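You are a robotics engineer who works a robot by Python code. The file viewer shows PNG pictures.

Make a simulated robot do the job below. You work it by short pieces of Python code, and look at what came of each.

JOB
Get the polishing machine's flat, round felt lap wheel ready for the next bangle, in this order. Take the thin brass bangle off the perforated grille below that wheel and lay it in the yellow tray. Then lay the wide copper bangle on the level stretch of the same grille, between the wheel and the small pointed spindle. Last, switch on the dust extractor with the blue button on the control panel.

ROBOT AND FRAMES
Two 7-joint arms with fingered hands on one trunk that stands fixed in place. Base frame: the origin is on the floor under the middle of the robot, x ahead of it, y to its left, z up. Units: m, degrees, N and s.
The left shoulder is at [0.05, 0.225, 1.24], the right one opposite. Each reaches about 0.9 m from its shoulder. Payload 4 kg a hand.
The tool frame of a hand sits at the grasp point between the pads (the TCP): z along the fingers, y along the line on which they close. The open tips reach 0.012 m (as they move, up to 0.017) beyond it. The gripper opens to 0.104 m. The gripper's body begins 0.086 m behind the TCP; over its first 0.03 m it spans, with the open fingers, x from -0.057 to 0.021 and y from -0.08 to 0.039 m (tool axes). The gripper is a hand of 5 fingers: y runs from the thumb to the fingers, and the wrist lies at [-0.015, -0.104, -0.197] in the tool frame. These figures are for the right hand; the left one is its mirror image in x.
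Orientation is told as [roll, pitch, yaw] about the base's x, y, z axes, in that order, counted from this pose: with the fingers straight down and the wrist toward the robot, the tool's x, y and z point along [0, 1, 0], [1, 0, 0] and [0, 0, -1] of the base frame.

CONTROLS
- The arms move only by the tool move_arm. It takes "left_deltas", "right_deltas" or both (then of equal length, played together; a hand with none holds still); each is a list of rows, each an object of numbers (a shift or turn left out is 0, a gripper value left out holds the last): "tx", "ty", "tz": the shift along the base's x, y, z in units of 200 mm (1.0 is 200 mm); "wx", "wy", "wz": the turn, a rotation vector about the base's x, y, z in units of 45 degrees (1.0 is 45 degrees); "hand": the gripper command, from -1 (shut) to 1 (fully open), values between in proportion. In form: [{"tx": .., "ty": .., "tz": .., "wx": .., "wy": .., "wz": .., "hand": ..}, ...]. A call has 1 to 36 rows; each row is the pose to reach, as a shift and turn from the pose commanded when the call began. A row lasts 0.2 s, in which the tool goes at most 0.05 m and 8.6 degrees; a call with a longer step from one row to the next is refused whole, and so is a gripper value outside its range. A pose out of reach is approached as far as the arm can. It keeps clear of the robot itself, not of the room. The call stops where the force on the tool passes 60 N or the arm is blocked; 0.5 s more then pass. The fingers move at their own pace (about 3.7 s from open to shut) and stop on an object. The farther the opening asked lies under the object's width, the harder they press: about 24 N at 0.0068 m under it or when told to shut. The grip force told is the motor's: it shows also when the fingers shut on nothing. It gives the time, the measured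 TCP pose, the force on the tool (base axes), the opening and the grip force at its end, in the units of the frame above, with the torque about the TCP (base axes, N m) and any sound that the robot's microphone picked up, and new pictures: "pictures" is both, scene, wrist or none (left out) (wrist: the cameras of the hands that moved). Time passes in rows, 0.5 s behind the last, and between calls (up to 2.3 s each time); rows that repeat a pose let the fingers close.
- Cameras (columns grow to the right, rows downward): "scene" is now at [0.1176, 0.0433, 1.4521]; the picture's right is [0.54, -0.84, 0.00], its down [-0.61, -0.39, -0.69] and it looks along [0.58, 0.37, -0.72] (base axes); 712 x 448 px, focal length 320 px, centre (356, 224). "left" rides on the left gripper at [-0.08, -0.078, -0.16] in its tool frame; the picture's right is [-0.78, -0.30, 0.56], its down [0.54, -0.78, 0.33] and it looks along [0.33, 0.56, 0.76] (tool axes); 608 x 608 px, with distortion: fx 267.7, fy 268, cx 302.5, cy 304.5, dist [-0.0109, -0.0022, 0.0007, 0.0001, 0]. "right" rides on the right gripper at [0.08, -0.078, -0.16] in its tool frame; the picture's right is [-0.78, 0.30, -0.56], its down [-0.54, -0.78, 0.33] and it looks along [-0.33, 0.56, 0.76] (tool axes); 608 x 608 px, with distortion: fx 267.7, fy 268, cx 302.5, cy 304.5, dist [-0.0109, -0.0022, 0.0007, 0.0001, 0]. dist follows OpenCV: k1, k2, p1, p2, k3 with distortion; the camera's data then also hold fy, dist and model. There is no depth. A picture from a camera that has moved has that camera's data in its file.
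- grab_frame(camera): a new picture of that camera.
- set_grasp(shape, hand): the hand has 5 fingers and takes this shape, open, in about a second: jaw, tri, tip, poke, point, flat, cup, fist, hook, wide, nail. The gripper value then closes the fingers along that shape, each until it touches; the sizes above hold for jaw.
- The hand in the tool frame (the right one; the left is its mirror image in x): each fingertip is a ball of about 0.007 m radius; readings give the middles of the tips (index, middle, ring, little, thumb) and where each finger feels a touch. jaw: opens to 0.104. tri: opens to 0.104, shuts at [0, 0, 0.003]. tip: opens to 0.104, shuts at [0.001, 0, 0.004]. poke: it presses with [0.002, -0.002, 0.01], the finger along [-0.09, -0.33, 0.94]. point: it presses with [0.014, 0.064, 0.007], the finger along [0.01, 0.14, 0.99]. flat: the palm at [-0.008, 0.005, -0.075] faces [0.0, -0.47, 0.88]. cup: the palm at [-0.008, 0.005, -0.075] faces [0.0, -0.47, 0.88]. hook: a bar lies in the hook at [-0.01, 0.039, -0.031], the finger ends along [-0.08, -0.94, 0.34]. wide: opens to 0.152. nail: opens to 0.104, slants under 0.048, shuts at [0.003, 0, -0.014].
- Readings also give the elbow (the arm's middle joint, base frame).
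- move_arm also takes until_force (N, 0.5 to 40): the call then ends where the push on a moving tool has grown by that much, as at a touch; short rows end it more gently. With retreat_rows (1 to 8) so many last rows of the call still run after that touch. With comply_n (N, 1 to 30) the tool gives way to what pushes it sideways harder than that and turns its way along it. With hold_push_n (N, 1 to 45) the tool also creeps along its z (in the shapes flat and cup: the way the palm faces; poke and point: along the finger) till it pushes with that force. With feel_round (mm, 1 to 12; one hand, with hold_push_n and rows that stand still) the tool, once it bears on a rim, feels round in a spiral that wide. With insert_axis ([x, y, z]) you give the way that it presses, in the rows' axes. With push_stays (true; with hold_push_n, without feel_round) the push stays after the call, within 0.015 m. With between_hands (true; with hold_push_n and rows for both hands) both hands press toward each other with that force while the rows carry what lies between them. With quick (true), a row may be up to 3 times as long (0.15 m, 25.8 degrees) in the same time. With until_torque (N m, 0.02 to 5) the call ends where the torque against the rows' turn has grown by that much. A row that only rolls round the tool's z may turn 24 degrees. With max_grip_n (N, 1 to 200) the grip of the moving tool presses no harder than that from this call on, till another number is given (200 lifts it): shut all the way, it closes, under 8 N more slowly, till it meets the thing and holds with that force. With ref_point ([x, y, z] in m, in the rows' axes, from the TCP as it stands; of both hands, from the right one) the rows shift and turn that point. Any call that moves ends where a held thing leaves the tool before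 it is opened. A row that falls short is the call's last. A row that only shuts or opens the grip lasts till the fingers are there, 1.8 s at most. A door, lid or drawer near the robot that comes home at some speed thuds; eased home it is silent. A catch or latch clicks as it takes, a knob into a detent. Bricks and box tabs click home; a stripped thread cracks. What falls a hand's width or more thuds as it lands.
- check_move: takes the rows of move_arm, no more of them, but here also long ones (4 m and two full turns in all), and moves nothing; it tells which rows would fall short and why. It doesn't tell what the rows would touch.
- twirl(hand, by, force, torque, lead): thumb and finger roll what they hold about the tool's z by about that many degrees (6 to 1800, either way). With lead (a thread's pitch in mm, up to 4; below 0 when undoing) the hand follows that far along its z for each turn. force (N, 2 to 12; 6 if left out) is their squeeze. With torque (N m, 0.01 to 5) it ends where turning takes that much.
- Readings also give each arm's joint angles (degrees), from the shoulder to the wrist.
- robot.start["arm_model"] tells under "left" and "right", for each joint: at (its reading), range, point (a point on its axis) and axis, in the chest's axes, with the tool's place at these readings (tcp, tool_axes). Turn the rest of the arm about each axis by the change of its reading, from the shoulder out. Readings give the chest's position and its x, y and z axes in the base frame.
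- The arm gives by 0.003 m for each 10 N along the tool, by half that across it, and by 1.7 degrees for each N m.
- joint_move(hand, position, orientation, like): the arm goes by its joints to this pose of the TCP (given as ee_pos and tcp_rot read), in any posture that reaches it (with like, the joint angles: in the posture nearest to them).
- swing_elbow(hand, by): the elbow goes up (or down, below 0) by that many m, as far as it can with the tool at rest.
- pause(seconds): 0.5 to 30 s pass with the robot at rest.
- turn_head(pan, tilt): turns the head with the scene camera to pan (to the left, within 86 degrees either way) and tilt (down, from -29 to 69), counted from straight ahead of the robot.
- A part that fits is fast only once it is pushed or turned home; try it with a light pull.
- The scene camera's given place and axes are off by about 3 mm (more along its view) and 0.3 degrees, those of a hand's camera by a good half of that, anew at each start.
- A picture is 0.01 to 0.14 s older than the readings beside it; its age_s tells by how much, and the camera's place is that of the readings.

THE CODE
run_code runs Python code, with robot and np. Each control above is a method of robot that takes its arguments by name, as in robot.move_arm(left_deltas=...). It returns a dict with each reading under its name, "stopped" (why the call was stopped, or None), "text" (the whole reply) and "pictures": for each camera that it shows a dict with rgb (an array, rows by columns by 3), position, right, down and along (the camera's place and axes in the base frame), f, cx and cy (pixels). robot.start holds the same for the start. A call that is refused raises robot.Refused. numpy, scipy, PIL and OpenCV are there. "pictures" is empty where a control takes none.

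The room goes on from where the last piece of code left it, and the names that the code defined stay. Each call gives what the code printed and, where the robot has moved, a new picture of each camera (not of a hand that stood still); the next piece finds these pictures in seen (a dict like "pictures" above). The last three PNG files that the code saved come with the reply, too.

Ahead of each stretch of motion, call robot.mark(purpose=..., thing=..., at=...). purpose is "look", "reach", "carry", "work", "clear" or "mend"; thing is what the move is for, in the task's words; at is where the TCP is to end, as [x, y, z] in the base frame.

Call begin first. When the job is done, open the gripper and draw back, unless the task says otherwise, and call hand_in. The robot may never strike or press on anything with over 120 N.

Request:
begin()

```text
The code runs in /workdir/runs/start0.
clock: 0.0
left_ee_pos: [0.2191, 0.6006, 1.2603]
left_tcp_rot: [0.0, 0.0, 42.8]
left_wrist_force: [0.6, -0.2, 0.5]
left_moment: [-0.06, 0.01, 0.01]
left_opening: 0.1034
left_grip_force: 0.1
left_shape: jaw
left_fingertips: [[-0.0056, 0.0575, 0.0029], [0.0114, 0.0591, 0.0039], [0.0276, 0.0597, -0.0001], [0.0429, 0.0574, -0.0189], [-0.0001, -0.0594, 0.002]]
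left_joint angles: [80.2, 128.3, -45.3, 116.6, 91.6, -89.3, 34.3]
left_elbow: [-0.1513, 0.5083, 1.2883]
right_ee_pos: [0.3765, 0.1075, 1.1898]
right_tcp_rot: [0.0, 0.0, 42.8]
right_wrist_force: [0.7, -0.2, -0.7]
right_moment: [-0.01, 0.02, -0.01]
right_opening: 0.1038
right_grip_force: 0.0
right_shape: jaw
right_fingertips: [[0.0068, 0.0579, 0.0023], [-0.0111, 0.0594, 0.0038], [-0.0275, 0.0586, -0.0002], [-0.0431, 0.0573, -0.0193], [-0.0003, -0.0585, 0.002]]
right_joint angles: [111.9, 15.5, -82.9, 117.1, 81.7, -73.9, 64.7]
right_elbow: [0.3655, -0.3011, 1.3699]
chest position: [-0.0017, -0.0001, 1.2403]
chest axes: [[1.0, 0.0, 0.0], [0.0, 1.0, 0.0], [0.0, 0.0, 1.0]]
head pan, tilt: [32.7, 46.3]
at 0 s; pictures: scene, right, left
```

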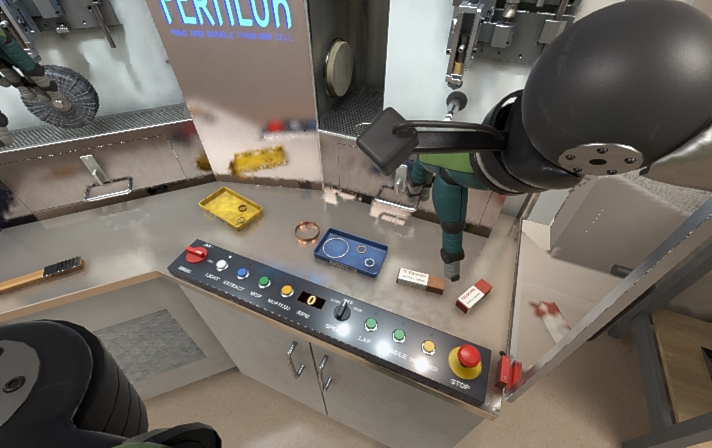

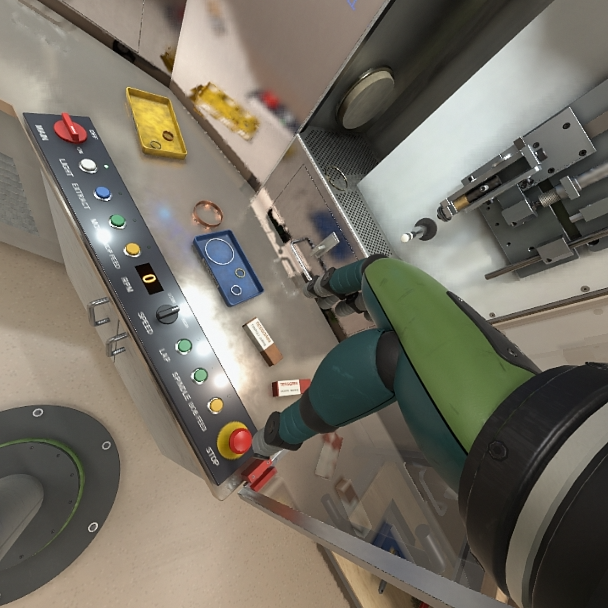

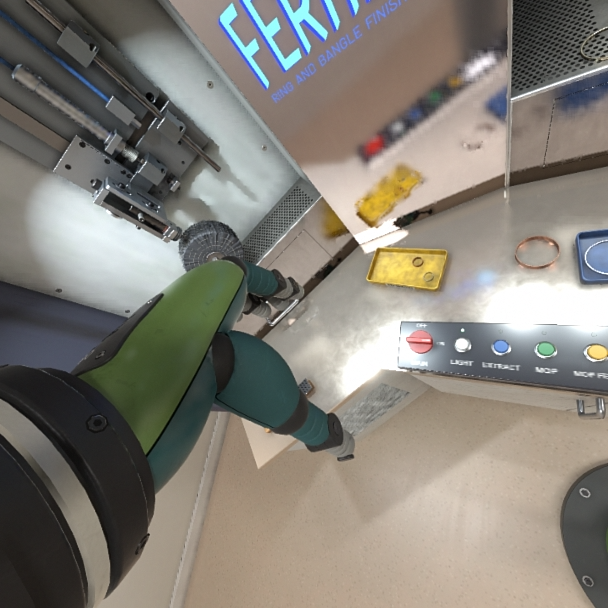

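```python
from PIL import Image
import cv2, json
S=robot.start
print(S.keys())
P0=S['pictures']
for k,v in P0.items():
    print(k,{a:(np.round(b,4).tolist() if a not in('rgb','model') else None) for a,b in v.items() if a!='rgb' and not isinstance(b,str)})
    Image.fromarray(v['rgb']).save(f'{k}0.png')
print(json.dumps(S['arm_model']))
def crop(p,box,s,name):
    im=Image.fromarray(p['rgb']).crop(box); im=im.resize((int(im.width*s),int(im.height*s)),Image.BICUBIC); im.save(name)
crop(P0['scene'],(0,0,712,448),2,'a.png')
crop(P0['right'],(0,0,608,608),2,'b.png')
crop(P0['left'],(0,0,608,608),2,'c.png')
```

```text
dict_keys(['stopped', 'text', 'clock', 'left_ee_pos', 'left_tcp_rot', 'left_wrist_force', 'left_moment', 'left_opening', 'left_grip_force', 'left_shape', 'left_fingertips', 'left_joint angles', 'left_elbow', 'right_ee_pos', 'right_tcp_rot', 'right_wrist_force', 'right_moment', 'right_opening', 'right_grip_force', 'right_shape', 'right_fingertips', 'right_joint angles', 'right_elbow', 'chest position', 'chest axes', 'head pan, tilt', 'pictures', 'arm_model'])
scene {'position': [0.1176, 0.0433, 1.4521], 'right': [0.5396, -0.8419, 0.0], 'down': [-0.6089, -0.3903, -0.6906], 'along': [0.5814, 0.3727, -0.7233], 'f': 319.8, 'cx': 356.0, 'cy': 224.0, 'age_s': 0.02}
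right {'position': [0.2637, 0.112, 1.3495], 'right': [0.7452, -0.3688, 0.5556], 'down': [-0.2062, -0.9197, -0.3339], 'along': [0.6341, 0.1342, -0.7614], 'f': 267.7, 'cx': 302.5, 'cy': 304.5, 'fy': 268.0, 'dist': [-0.0109, -0.0022, 0.0007, 0.0001, 0.0], 'age_s': 0.042}
left {'position': [0.2176, 0.4888, 1.4182], 'right': [0.3108, -0.7701, -0.5571], 'down': [-0.9334, -0.1364, -0.332], 'along': [0.1798, 0.6232, -0.7612], 'f': 267.7, 'cx': 302.5, 'cy': 304.5, 'fy': 268.0, 'dist': [-0.0109, -0.0022, 0.0007, 0.0001, 0.0], 'age_s': 0.022}
{"left": {"at": [80.24, 128.26, -45.32, 116.64, 91.63, -89.3, 34.26], "range": [[-66.0, 170.0], [-23.0, 147.0], [-147.0, 147.0], [2.0, 144.0], [-164.0, 164.0], [-115.0, 115.0], [-172.0, 172.0]], "point": [[0.05, 0.155, 0.0], [0.05, 0.225, 0.0], [-0.0141, 0.3074, 0.011], [-0.1502, 0.5086, 0.0487], [-0.063, 0.531, 0.1075], [0.1326, 0.5403, 0.2169], [0.1569, 0.5628, 0.173]], "axis": [[0.0, -1.0, 0.0], [0.1695, 0.0, 0.9855], [0.6103, -0.7852, -0.105], [0.4236, 0.4354, -0.7943], [-0.872, -0.0415, -0.4878], [0.2332, -0.9113, -0.3394], [-0.4411, -0.4101, 0.7983]], "slides": [false, false, false, false, false, false, false], "tcp": [0.2194, 0.6005, 0.0197], "tool_axes": [[-0.6806, 0.7326, 0.0003], [0.7326, 0.6806, 0.0006], [0.0002, 0.0007, -1.0]]}, "right": {"at": [111.87, 15.51, -82.92, 117.07, 81.66, -73.94, 64.72], "range": [[-66.0, 170.0], [-23.0, 147.0], [-147.0, 147.0], [2.0, 144.0], [-164.0, 164.0], [-115.0, 115.0], [-172.0, 172.0]], "point": [[0.05, -0.155, 0.0], [0.05, -0.225, 0.0], [0.1439, -0.2531, 0.0377], [0.367, -0.2995, 0.1299], [0.3606, -0.1928, 0.141], [0.3093, 0.0256, 0.147], [0.3336, 0.0481, 0.1031]], "axis": [[0.0, -1.0, 0.0], [0.3726, 0.0, -0.928], [0.8942, -0.2674, 0.359], [-0.4003, -0.1187, 0.9087], [-0.2285, 0.9732, 0.0265], [0.82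, 0.1777, 0.5441], [0.4411, 0.4095, -0.7986]], "slides": [false, false, false, false, false, false, false], "tcp": [0.3757, 0.1077, -0.0503], "tool_axes": [[-0.68, 0.7333, 0.0004], [0.7333, 0.68, 0.0001], [-0.0002, 0.0003, -1.0]]}}
at 0 s; pictures: a.png, b.png, c.png
```

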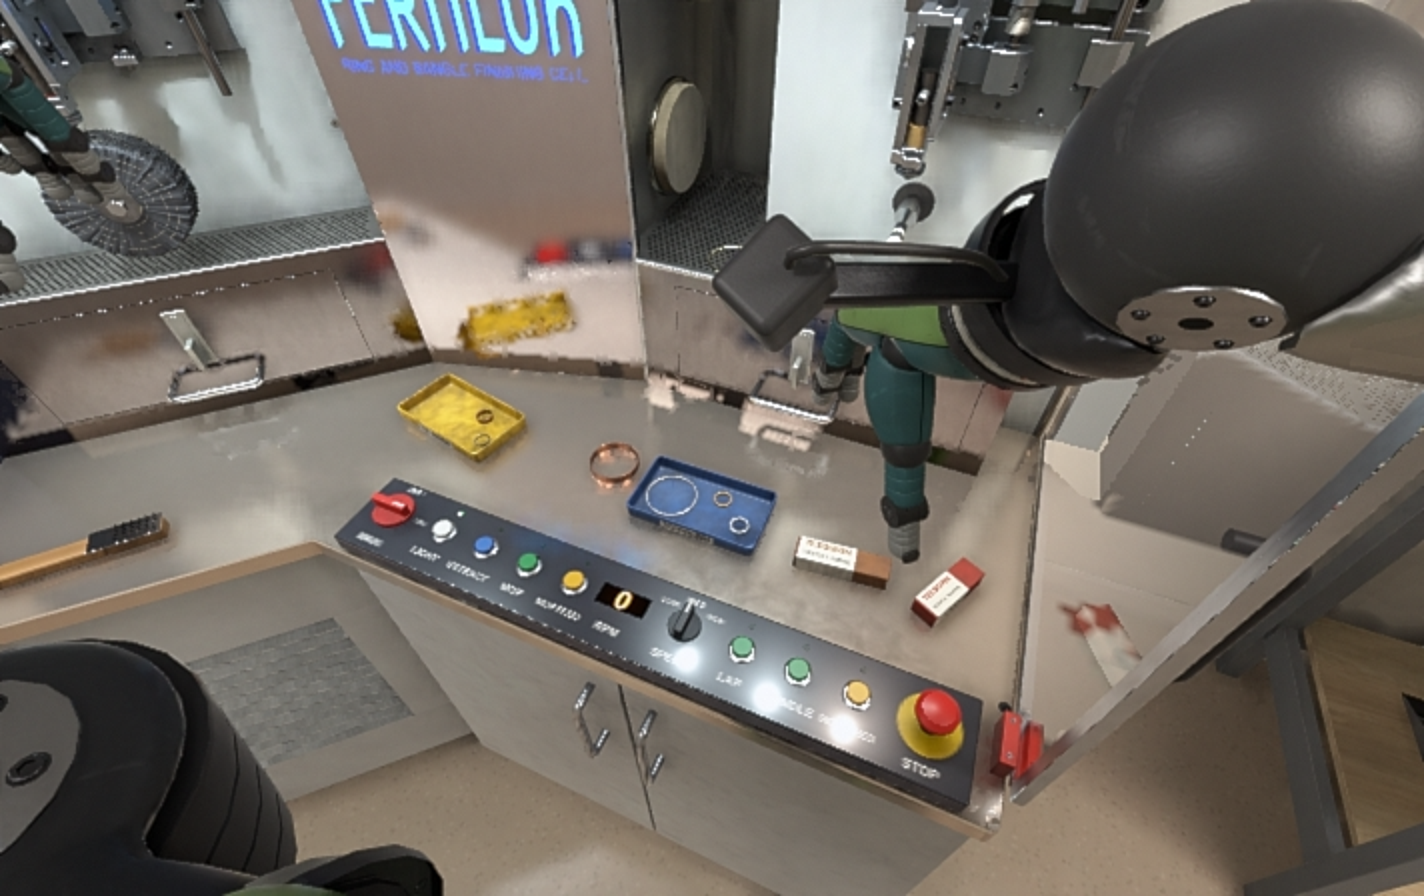

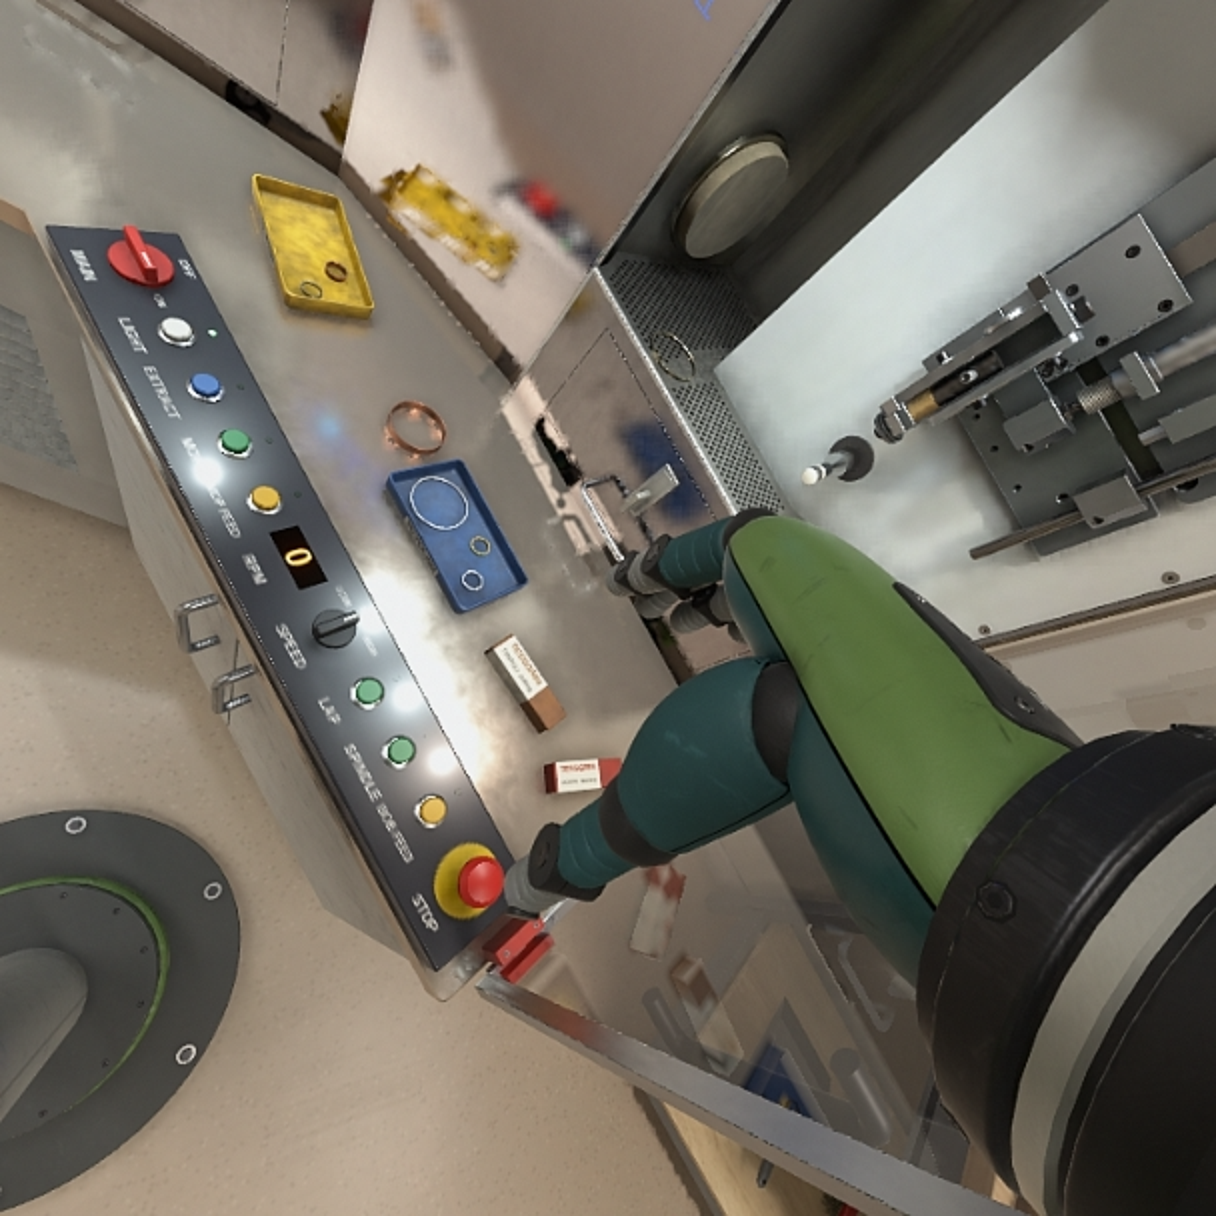

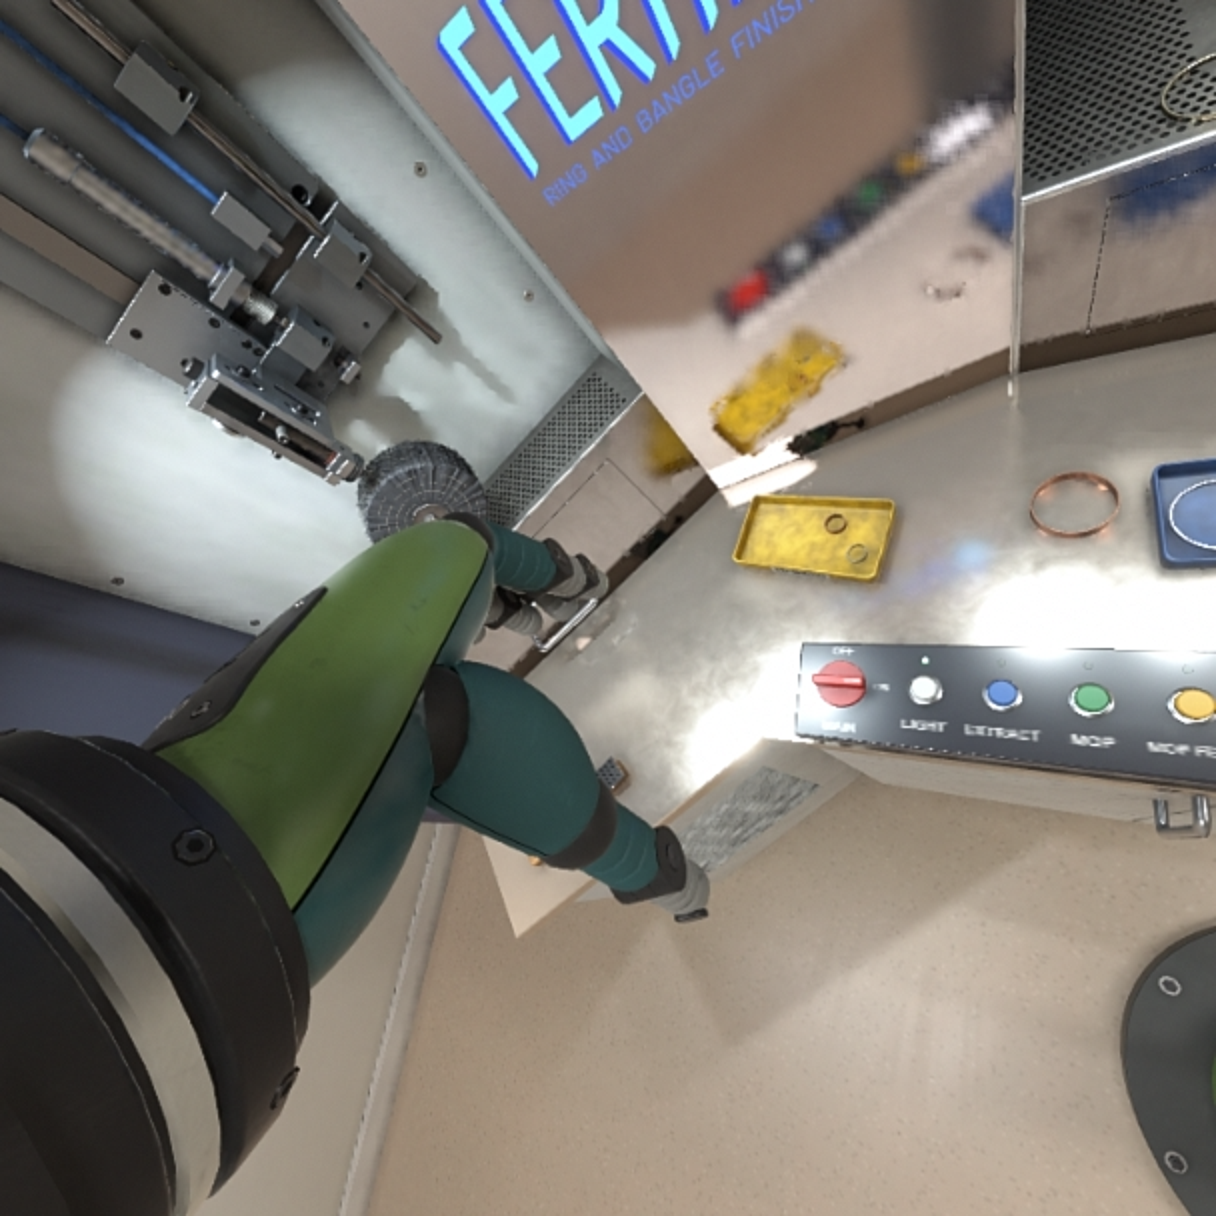

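```python
def ray(p,u,v):
    if 'dist' in p:
        K=np.array([[p['f'],0,p['cx']],[0,p['fy'],p['cy']],[0,0,1.]])
        x,y=cv2.undistortPoints(np.array([[[u,v]]],float),K,np.array(p['dist'],float))[0,0]
    else:
        x,y=(u-p['cx'])/p['f'],(v-p['cy'])/p['f']
    d=np.array(p['right'])*x+np.array(p['down'])*y+np.array(p['along'])
    return np.array(p['position'],float),d/np.linalg.norm(d)
def proj(p,X):
    X=np.atleast_2d(X).astype(float)-np.array(p['position'])
    c=np.stack([X@np.array(p['right']),X@np.array(p['down']),X@np.array(p['along'])],1)
    if 'dist' in p:
        K=np.array([[p['f'],0,p['cx']],[0,p['fy'],p['cy']],[0,0,1.]])
        return cv2.projectPoints(c,np.zeros(3),np.zeros(3),K,np.array(p['dist'],float))[0][:,0]
    return np.stack([p['cx']+p['f']*c[:,0]/c[:,2],p['cy']+p['f']*c[:,1]/c[:,2]],1)
def tri(*obs):
    A=np.zeros((3,3));b=np.zeros(3);R=[]
    for p,u,v in obs:
        o,d=ray(p,u,v);M=np.eye(3)-np.outer(d,d);A+=M;b+=M@o;R.append((o,M))
    X=np.linalg.solve(A,b)
    return X.round(4),[round(float(np.linalg.norm(M@(X-o))),4) for o,M in R]
def onz(p,u,v,z):
    o,d=ray(p,u,v);return o+d*(z-o[2])/d[2]
sc,ri,le=P0['scene'],P0['right'],P0['left']
def t2(name,s=None,r=None,l=None):
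    obs=[(p,q[0]/2-.25,q[1]/2-.25) for p,q in((sc,s),(ri,r),(le,l)) if q]
    print(name,*tri(*obs))
t2('blue',(485,544),(205,385),(1002,692))
t2('green',(528,562),(236,441),(1092,697))
t2('white',(443,528),(176,329),(925,688))
t2('yellow',(573,579),(264,497),(1193,703))
t2('stop',(938,709),(481,881))
t2('copper',(614,463),(416,428),(1075,505))
t2('tray FL',(398,407),(253,175),(734,561))
t2('tray BL',(448,374),(338,195),(752,495))
t2('tray BR',(526,418),(375,313),(895,499))
t2('tray FR',(478,455),(287,305),(877,579))
t2('grille corner',(637,260),(597,267),(1023,201))
t2('wheel',(683,137),(738,200))
t2('spindle tip',(895,237),(808,477))
t2('spindle base',(913,203),(851,458))
t2('panel BL',(393,479),(180,233),(802,643))
t2('panel FL',(335,537),(47,226),(796,736))
t2('panel FR',(966,806),(436,971))
t2('bob',(908,163),(886,428))
crop(ri,(280,50,440,280),6,'a.png')
crop(sc,(300,20,480,180),7,'b.png')
crop(le,(488,0,608,120),8,'c.png')
```

```text
blue [0.3415 0.5022 0.8393] [0.0034, 0.0029, 0.0021]
green [0.3515 0.4429 0.8387] [0.0041, 0.0031, 0.0022]
white [0.331  0.5606 0.8408] [0.004, 0.0033, 0.0022]
yellow [0.361  0.3846 0.8388] [0.0032, 0.0027, 0.0021]
stop [ 0.4337 -0.0063  0.8444] [0.0009, 0.0009]
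copper [0.5395 0.4728 0.8155] [0.0046, 0.0035, 0.002]
tray FL [0.4468 0.7945 0.8305] [0.0049, 0.0042, 0.0011]
tray BL [0.5397 0.7962 0.8294] [0.0073, 0.0057, 0.0023]
tray BR [0.537  0.6284 0.8231] [0.0058, 0.0027, 0.0042]
tray FR [0.4431 0.6276 0.8226] [0.0003, 0.0015, 0.0017]
grille corner [0.7036 0.5381 1.02  ] [0.0047, 0.0051, 0.0008]
wheel [0.748  0.4858 1.1676] [0.0019, 0.0019]
spindle tip [0.8292 0.242  1.0761] [0.0, 0.0]
spindle base [0.8196 0.2304 1.1271] [0.0032, 0.0032]
panel BL [0.3561 0.687  0.8303] [0.0066, 0.0056, 0.002]
panel FL [0.2564 0.6682 0.8309] [0.005, 0.0049, 0.0009]
panel FR [ 0.3836 -0.0617  0.8043] [0.0005, 0.0005]
bob [0.7756 0.2303 1.1838] [0.0001, 0.0001]
at 0 s; pictures: a.png, b.png, c.png
```

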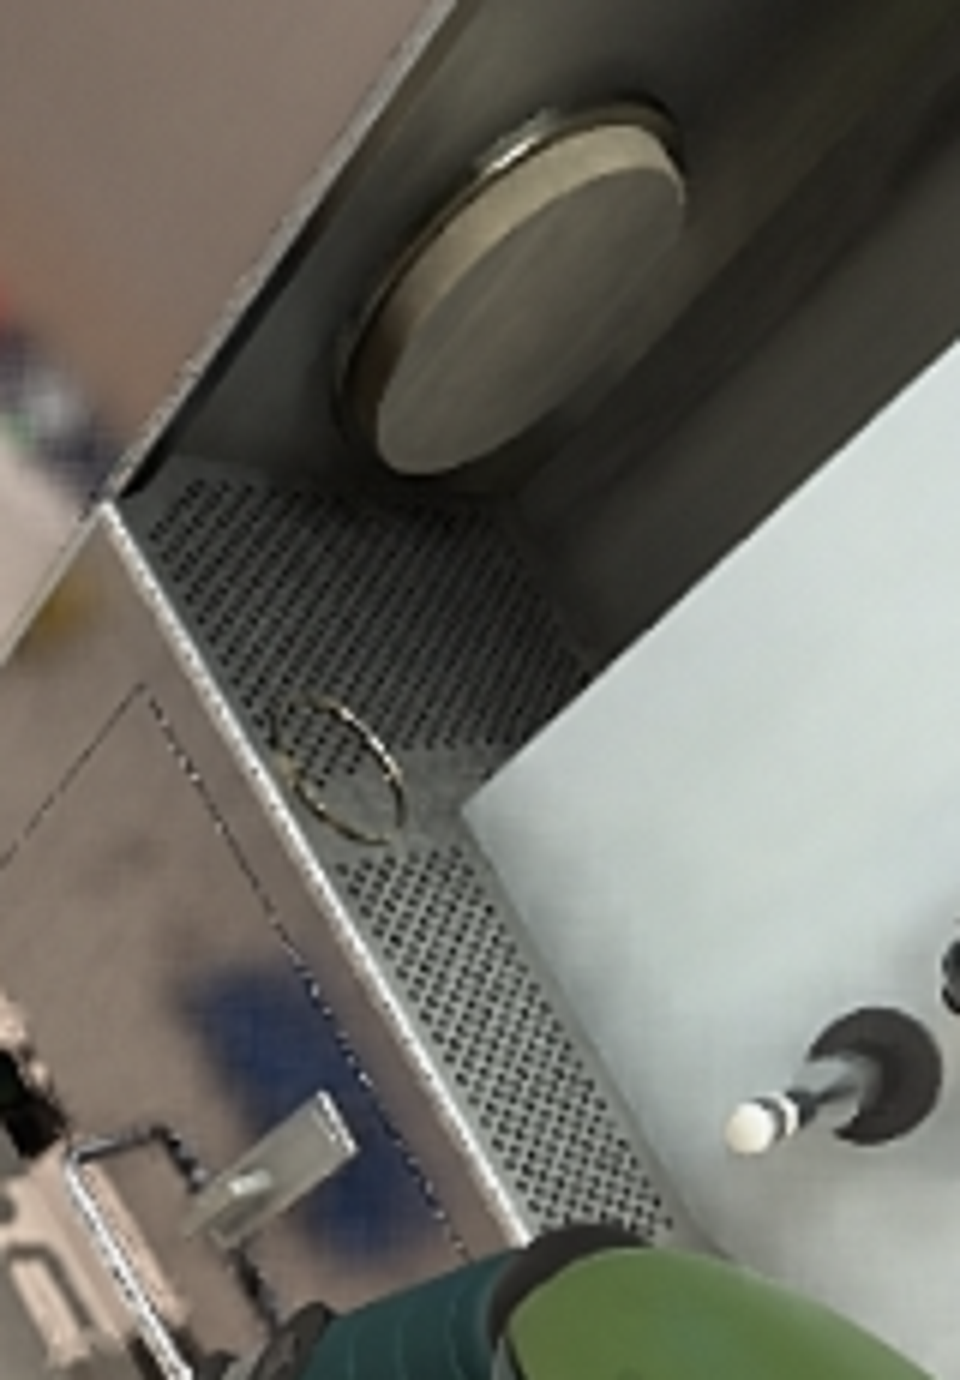

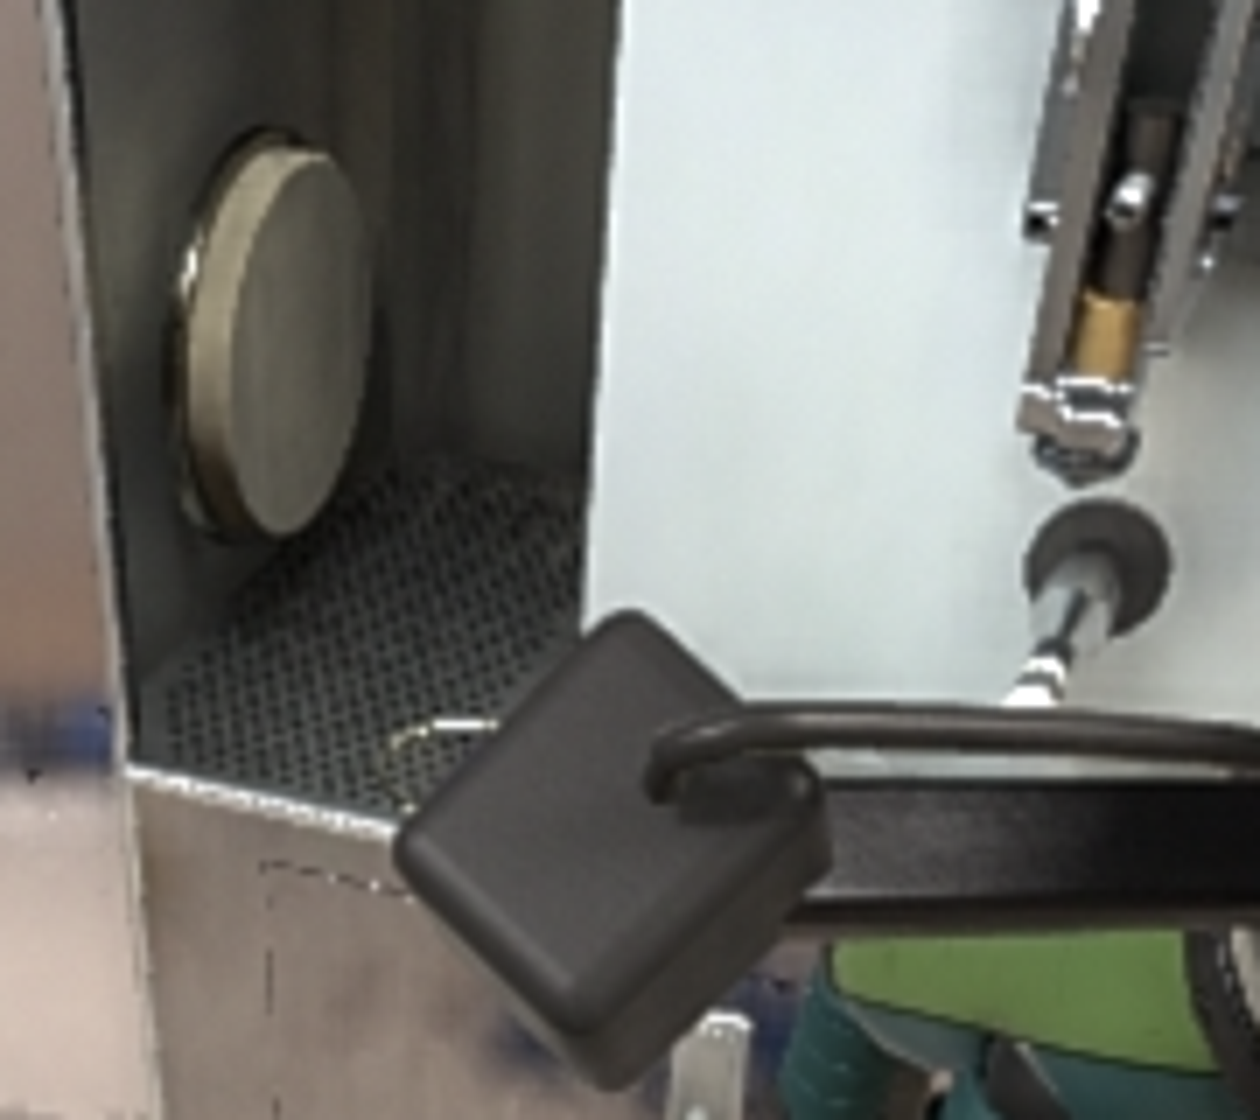

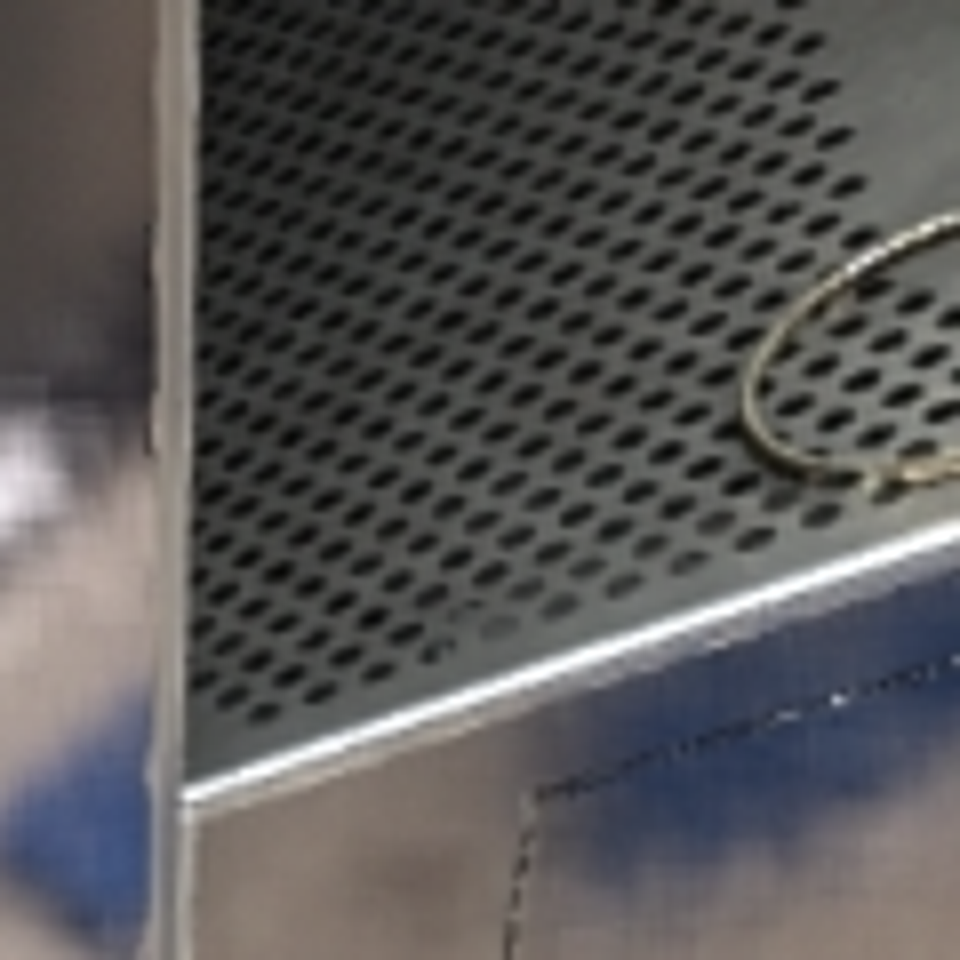

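```python
def avg(cam,n=4):
    ps=[robot.grab_frame(camera=cam)['pictures'][cam] for _ in range(n)]
    p=dict(ps[-1]);p['rgb']=np.mean([q['rgb'].astype(float) for q in ps],0).round().astype(np.uint8);return p
sc,ri,le=avg('scene'),avg('right'),avg('left')
for p in (sc,ri,le): print(p['position'],p['along'])
from PIL import ImageDraw
def ortho(p,z,x0,x1,y0,y1,res=0.0005,grid=0.02,gamma=1.0):
    xs=np.arange(x1,x0,-res);ys=np.arange(y1,y0,-res)
    X,Y=np.meshgrid(xs,ys,indexing='ij')
    uv=proj(p,np.stack([X.ravel(),Y.ravel(),np.full(X.size,z)],1)).reshape(*X.shape,2).astype(np.float32)
    a=cv2.remap(p['rgb'],uv[...,0],uv[...,1],cv2.INTER_CUBIC)
    a=(255*(a/255.)**gamma).astype(np.uint8)
    im=Image.fromarray(a);d=ImageDraw.Draw(im)
    for x in np.arange(np.ceil(x0/grid)*grid,x1,grid):
        r=(x1-x)/res;d.line([(0,r),(8,r)],fill='red');d.text((10,r-5),f'{x:.2f}',fill='red')
    for y in np.arange(np.ceil(y0/grid)*grid,y1,grid):
        c=(y1-y)/res;d.line([(c,0),(c,8)],fill='red');d.text((c-10,10),f'{y:.2f}',fill='red')
    return im
def stack(ims,name,h=True):
    W=sum(i.width for i in ims) if h else max(i.width for i in ims);H=max(i.height for i in ims) if h else sum(i.height for i in ims)
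    o=Image.new('RGB',(W,H));k=0
    for i in ims:
        o.paste(i,(k,0) if h else (0,k));k+=i.width if h else i.height
    o.save(name)
stack([ortho(p,1.02,0.66,0.96,0.1,0.62,gamma=0.7) for p in (ri,le)],'a.png',False)
ortho(sc,1.02,0.66,0.96,0.1,0.62,gamma=0.7).save('b.png')
```

```text
[0.1176 0.0433 1.4521] [ 0.5814  0.3727 -0.7233]
[0.2637 0.112  1.3495] [ 0.6341  0.1342 -0.7614]
[0.2176 0.4888 1.4182] [ 0.1798  0.6232 -0.7612]
at 0 s; pictures: a.png, b.png
```

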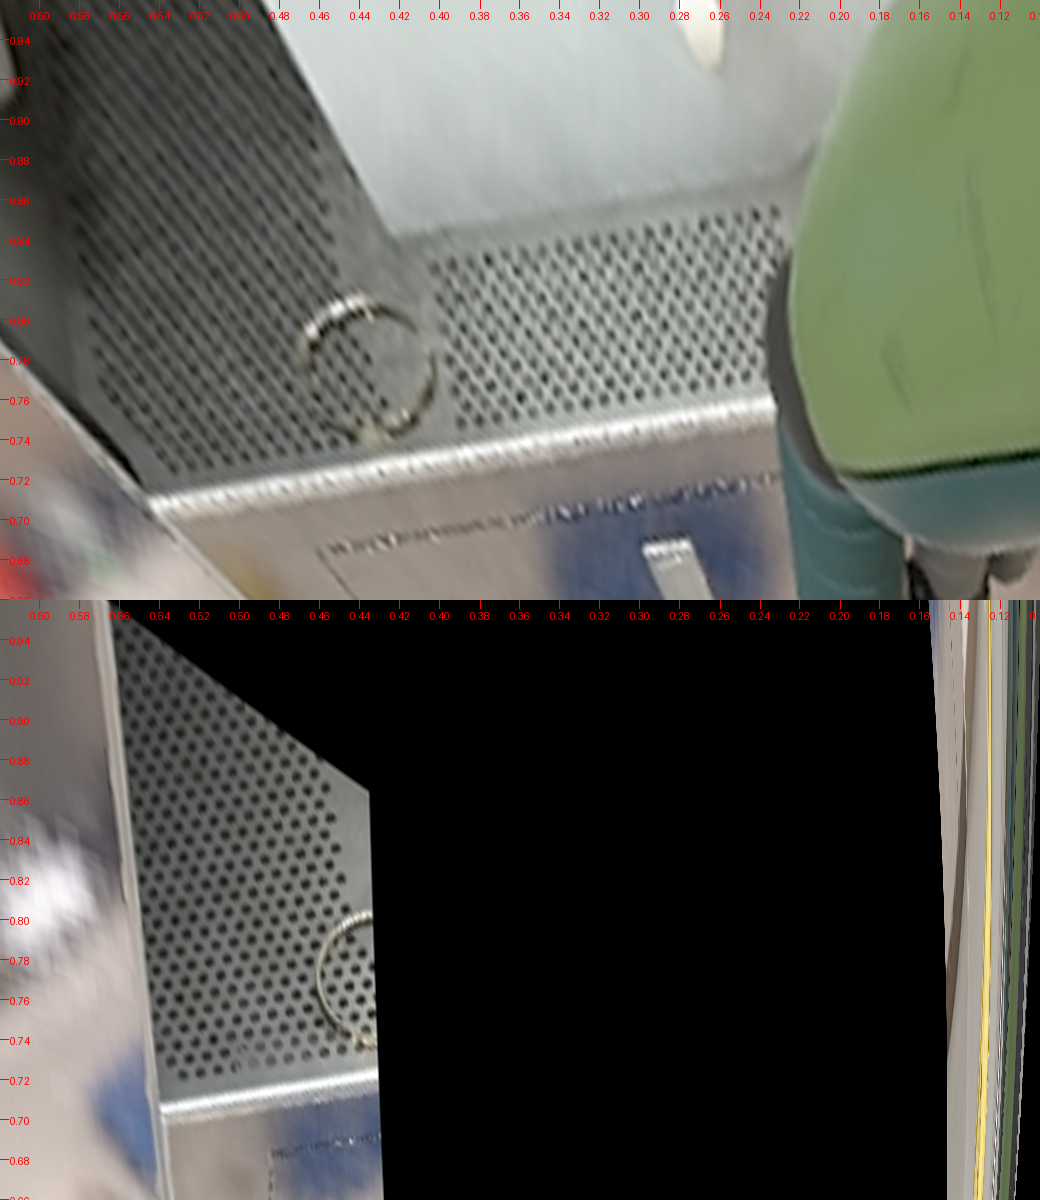

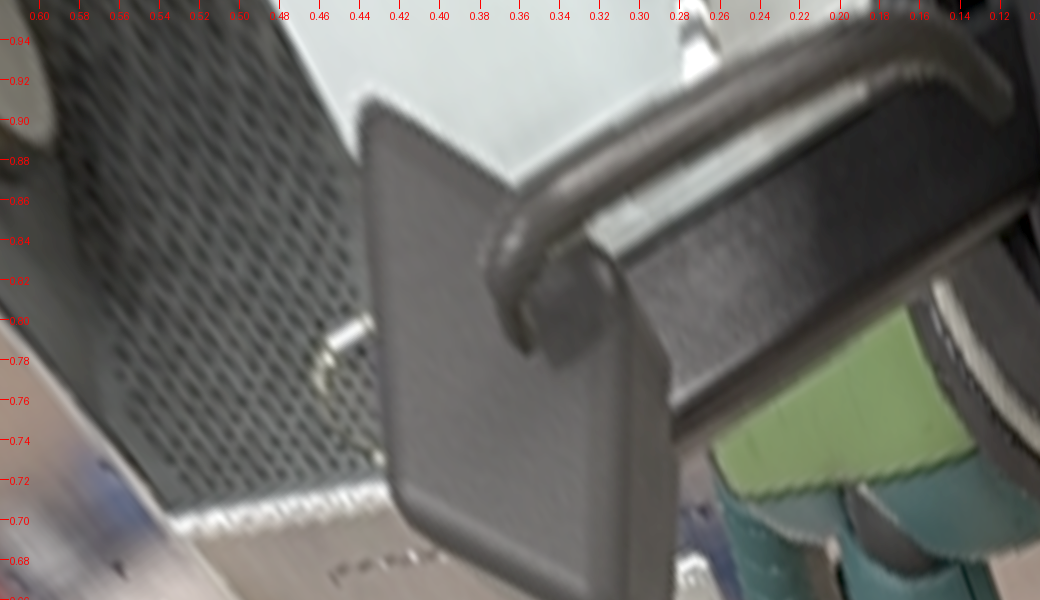

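```python
def cr(p,box,s,step=10,gamma=1.0,pts=None):
    a=(255*(p['rgb']/255.)**gamma).astype(np.uint8)
    im=Image.fromarray(a).crop(box); im=im.resize((int(im.width*s),int(im.height*s)),Image.BICUBIC)
    d=ImageDraw.Draw(im)
    for u in range((box[0]//step+1)*step,box[2],step):
        c=(u-box[0]+.5)*s;d.line([(c,0),(c,8)],fill='red');d.text((c-8,9),str(u),fill='red')
    for v in range((box[1]//step+1)*step,box[3],step):
        r=(v-box[1]+.5)*s;d.line([(0,r),(8,r)],fill='red');d.text((10,r-5),str(v),fill='red')
    if pts is not None:
        for u,v in proj(p,pts):
            c=(u-box[0]+.5)*s;r=(v-box[1]+.5)*s;d.ellipse([c-1.2,r-1.2,c+1.2,r+1.2],fill='magenta')
    return im
cr(sc,(160,175,400,315),6).save('a.png')
cr(ri,(10,75,280,315),5).save('b.png')
cr(le,(360,225,608,385),6).save('c.png')
```

```text
at 0 s; pictures: a.png, b.png, c.png
```

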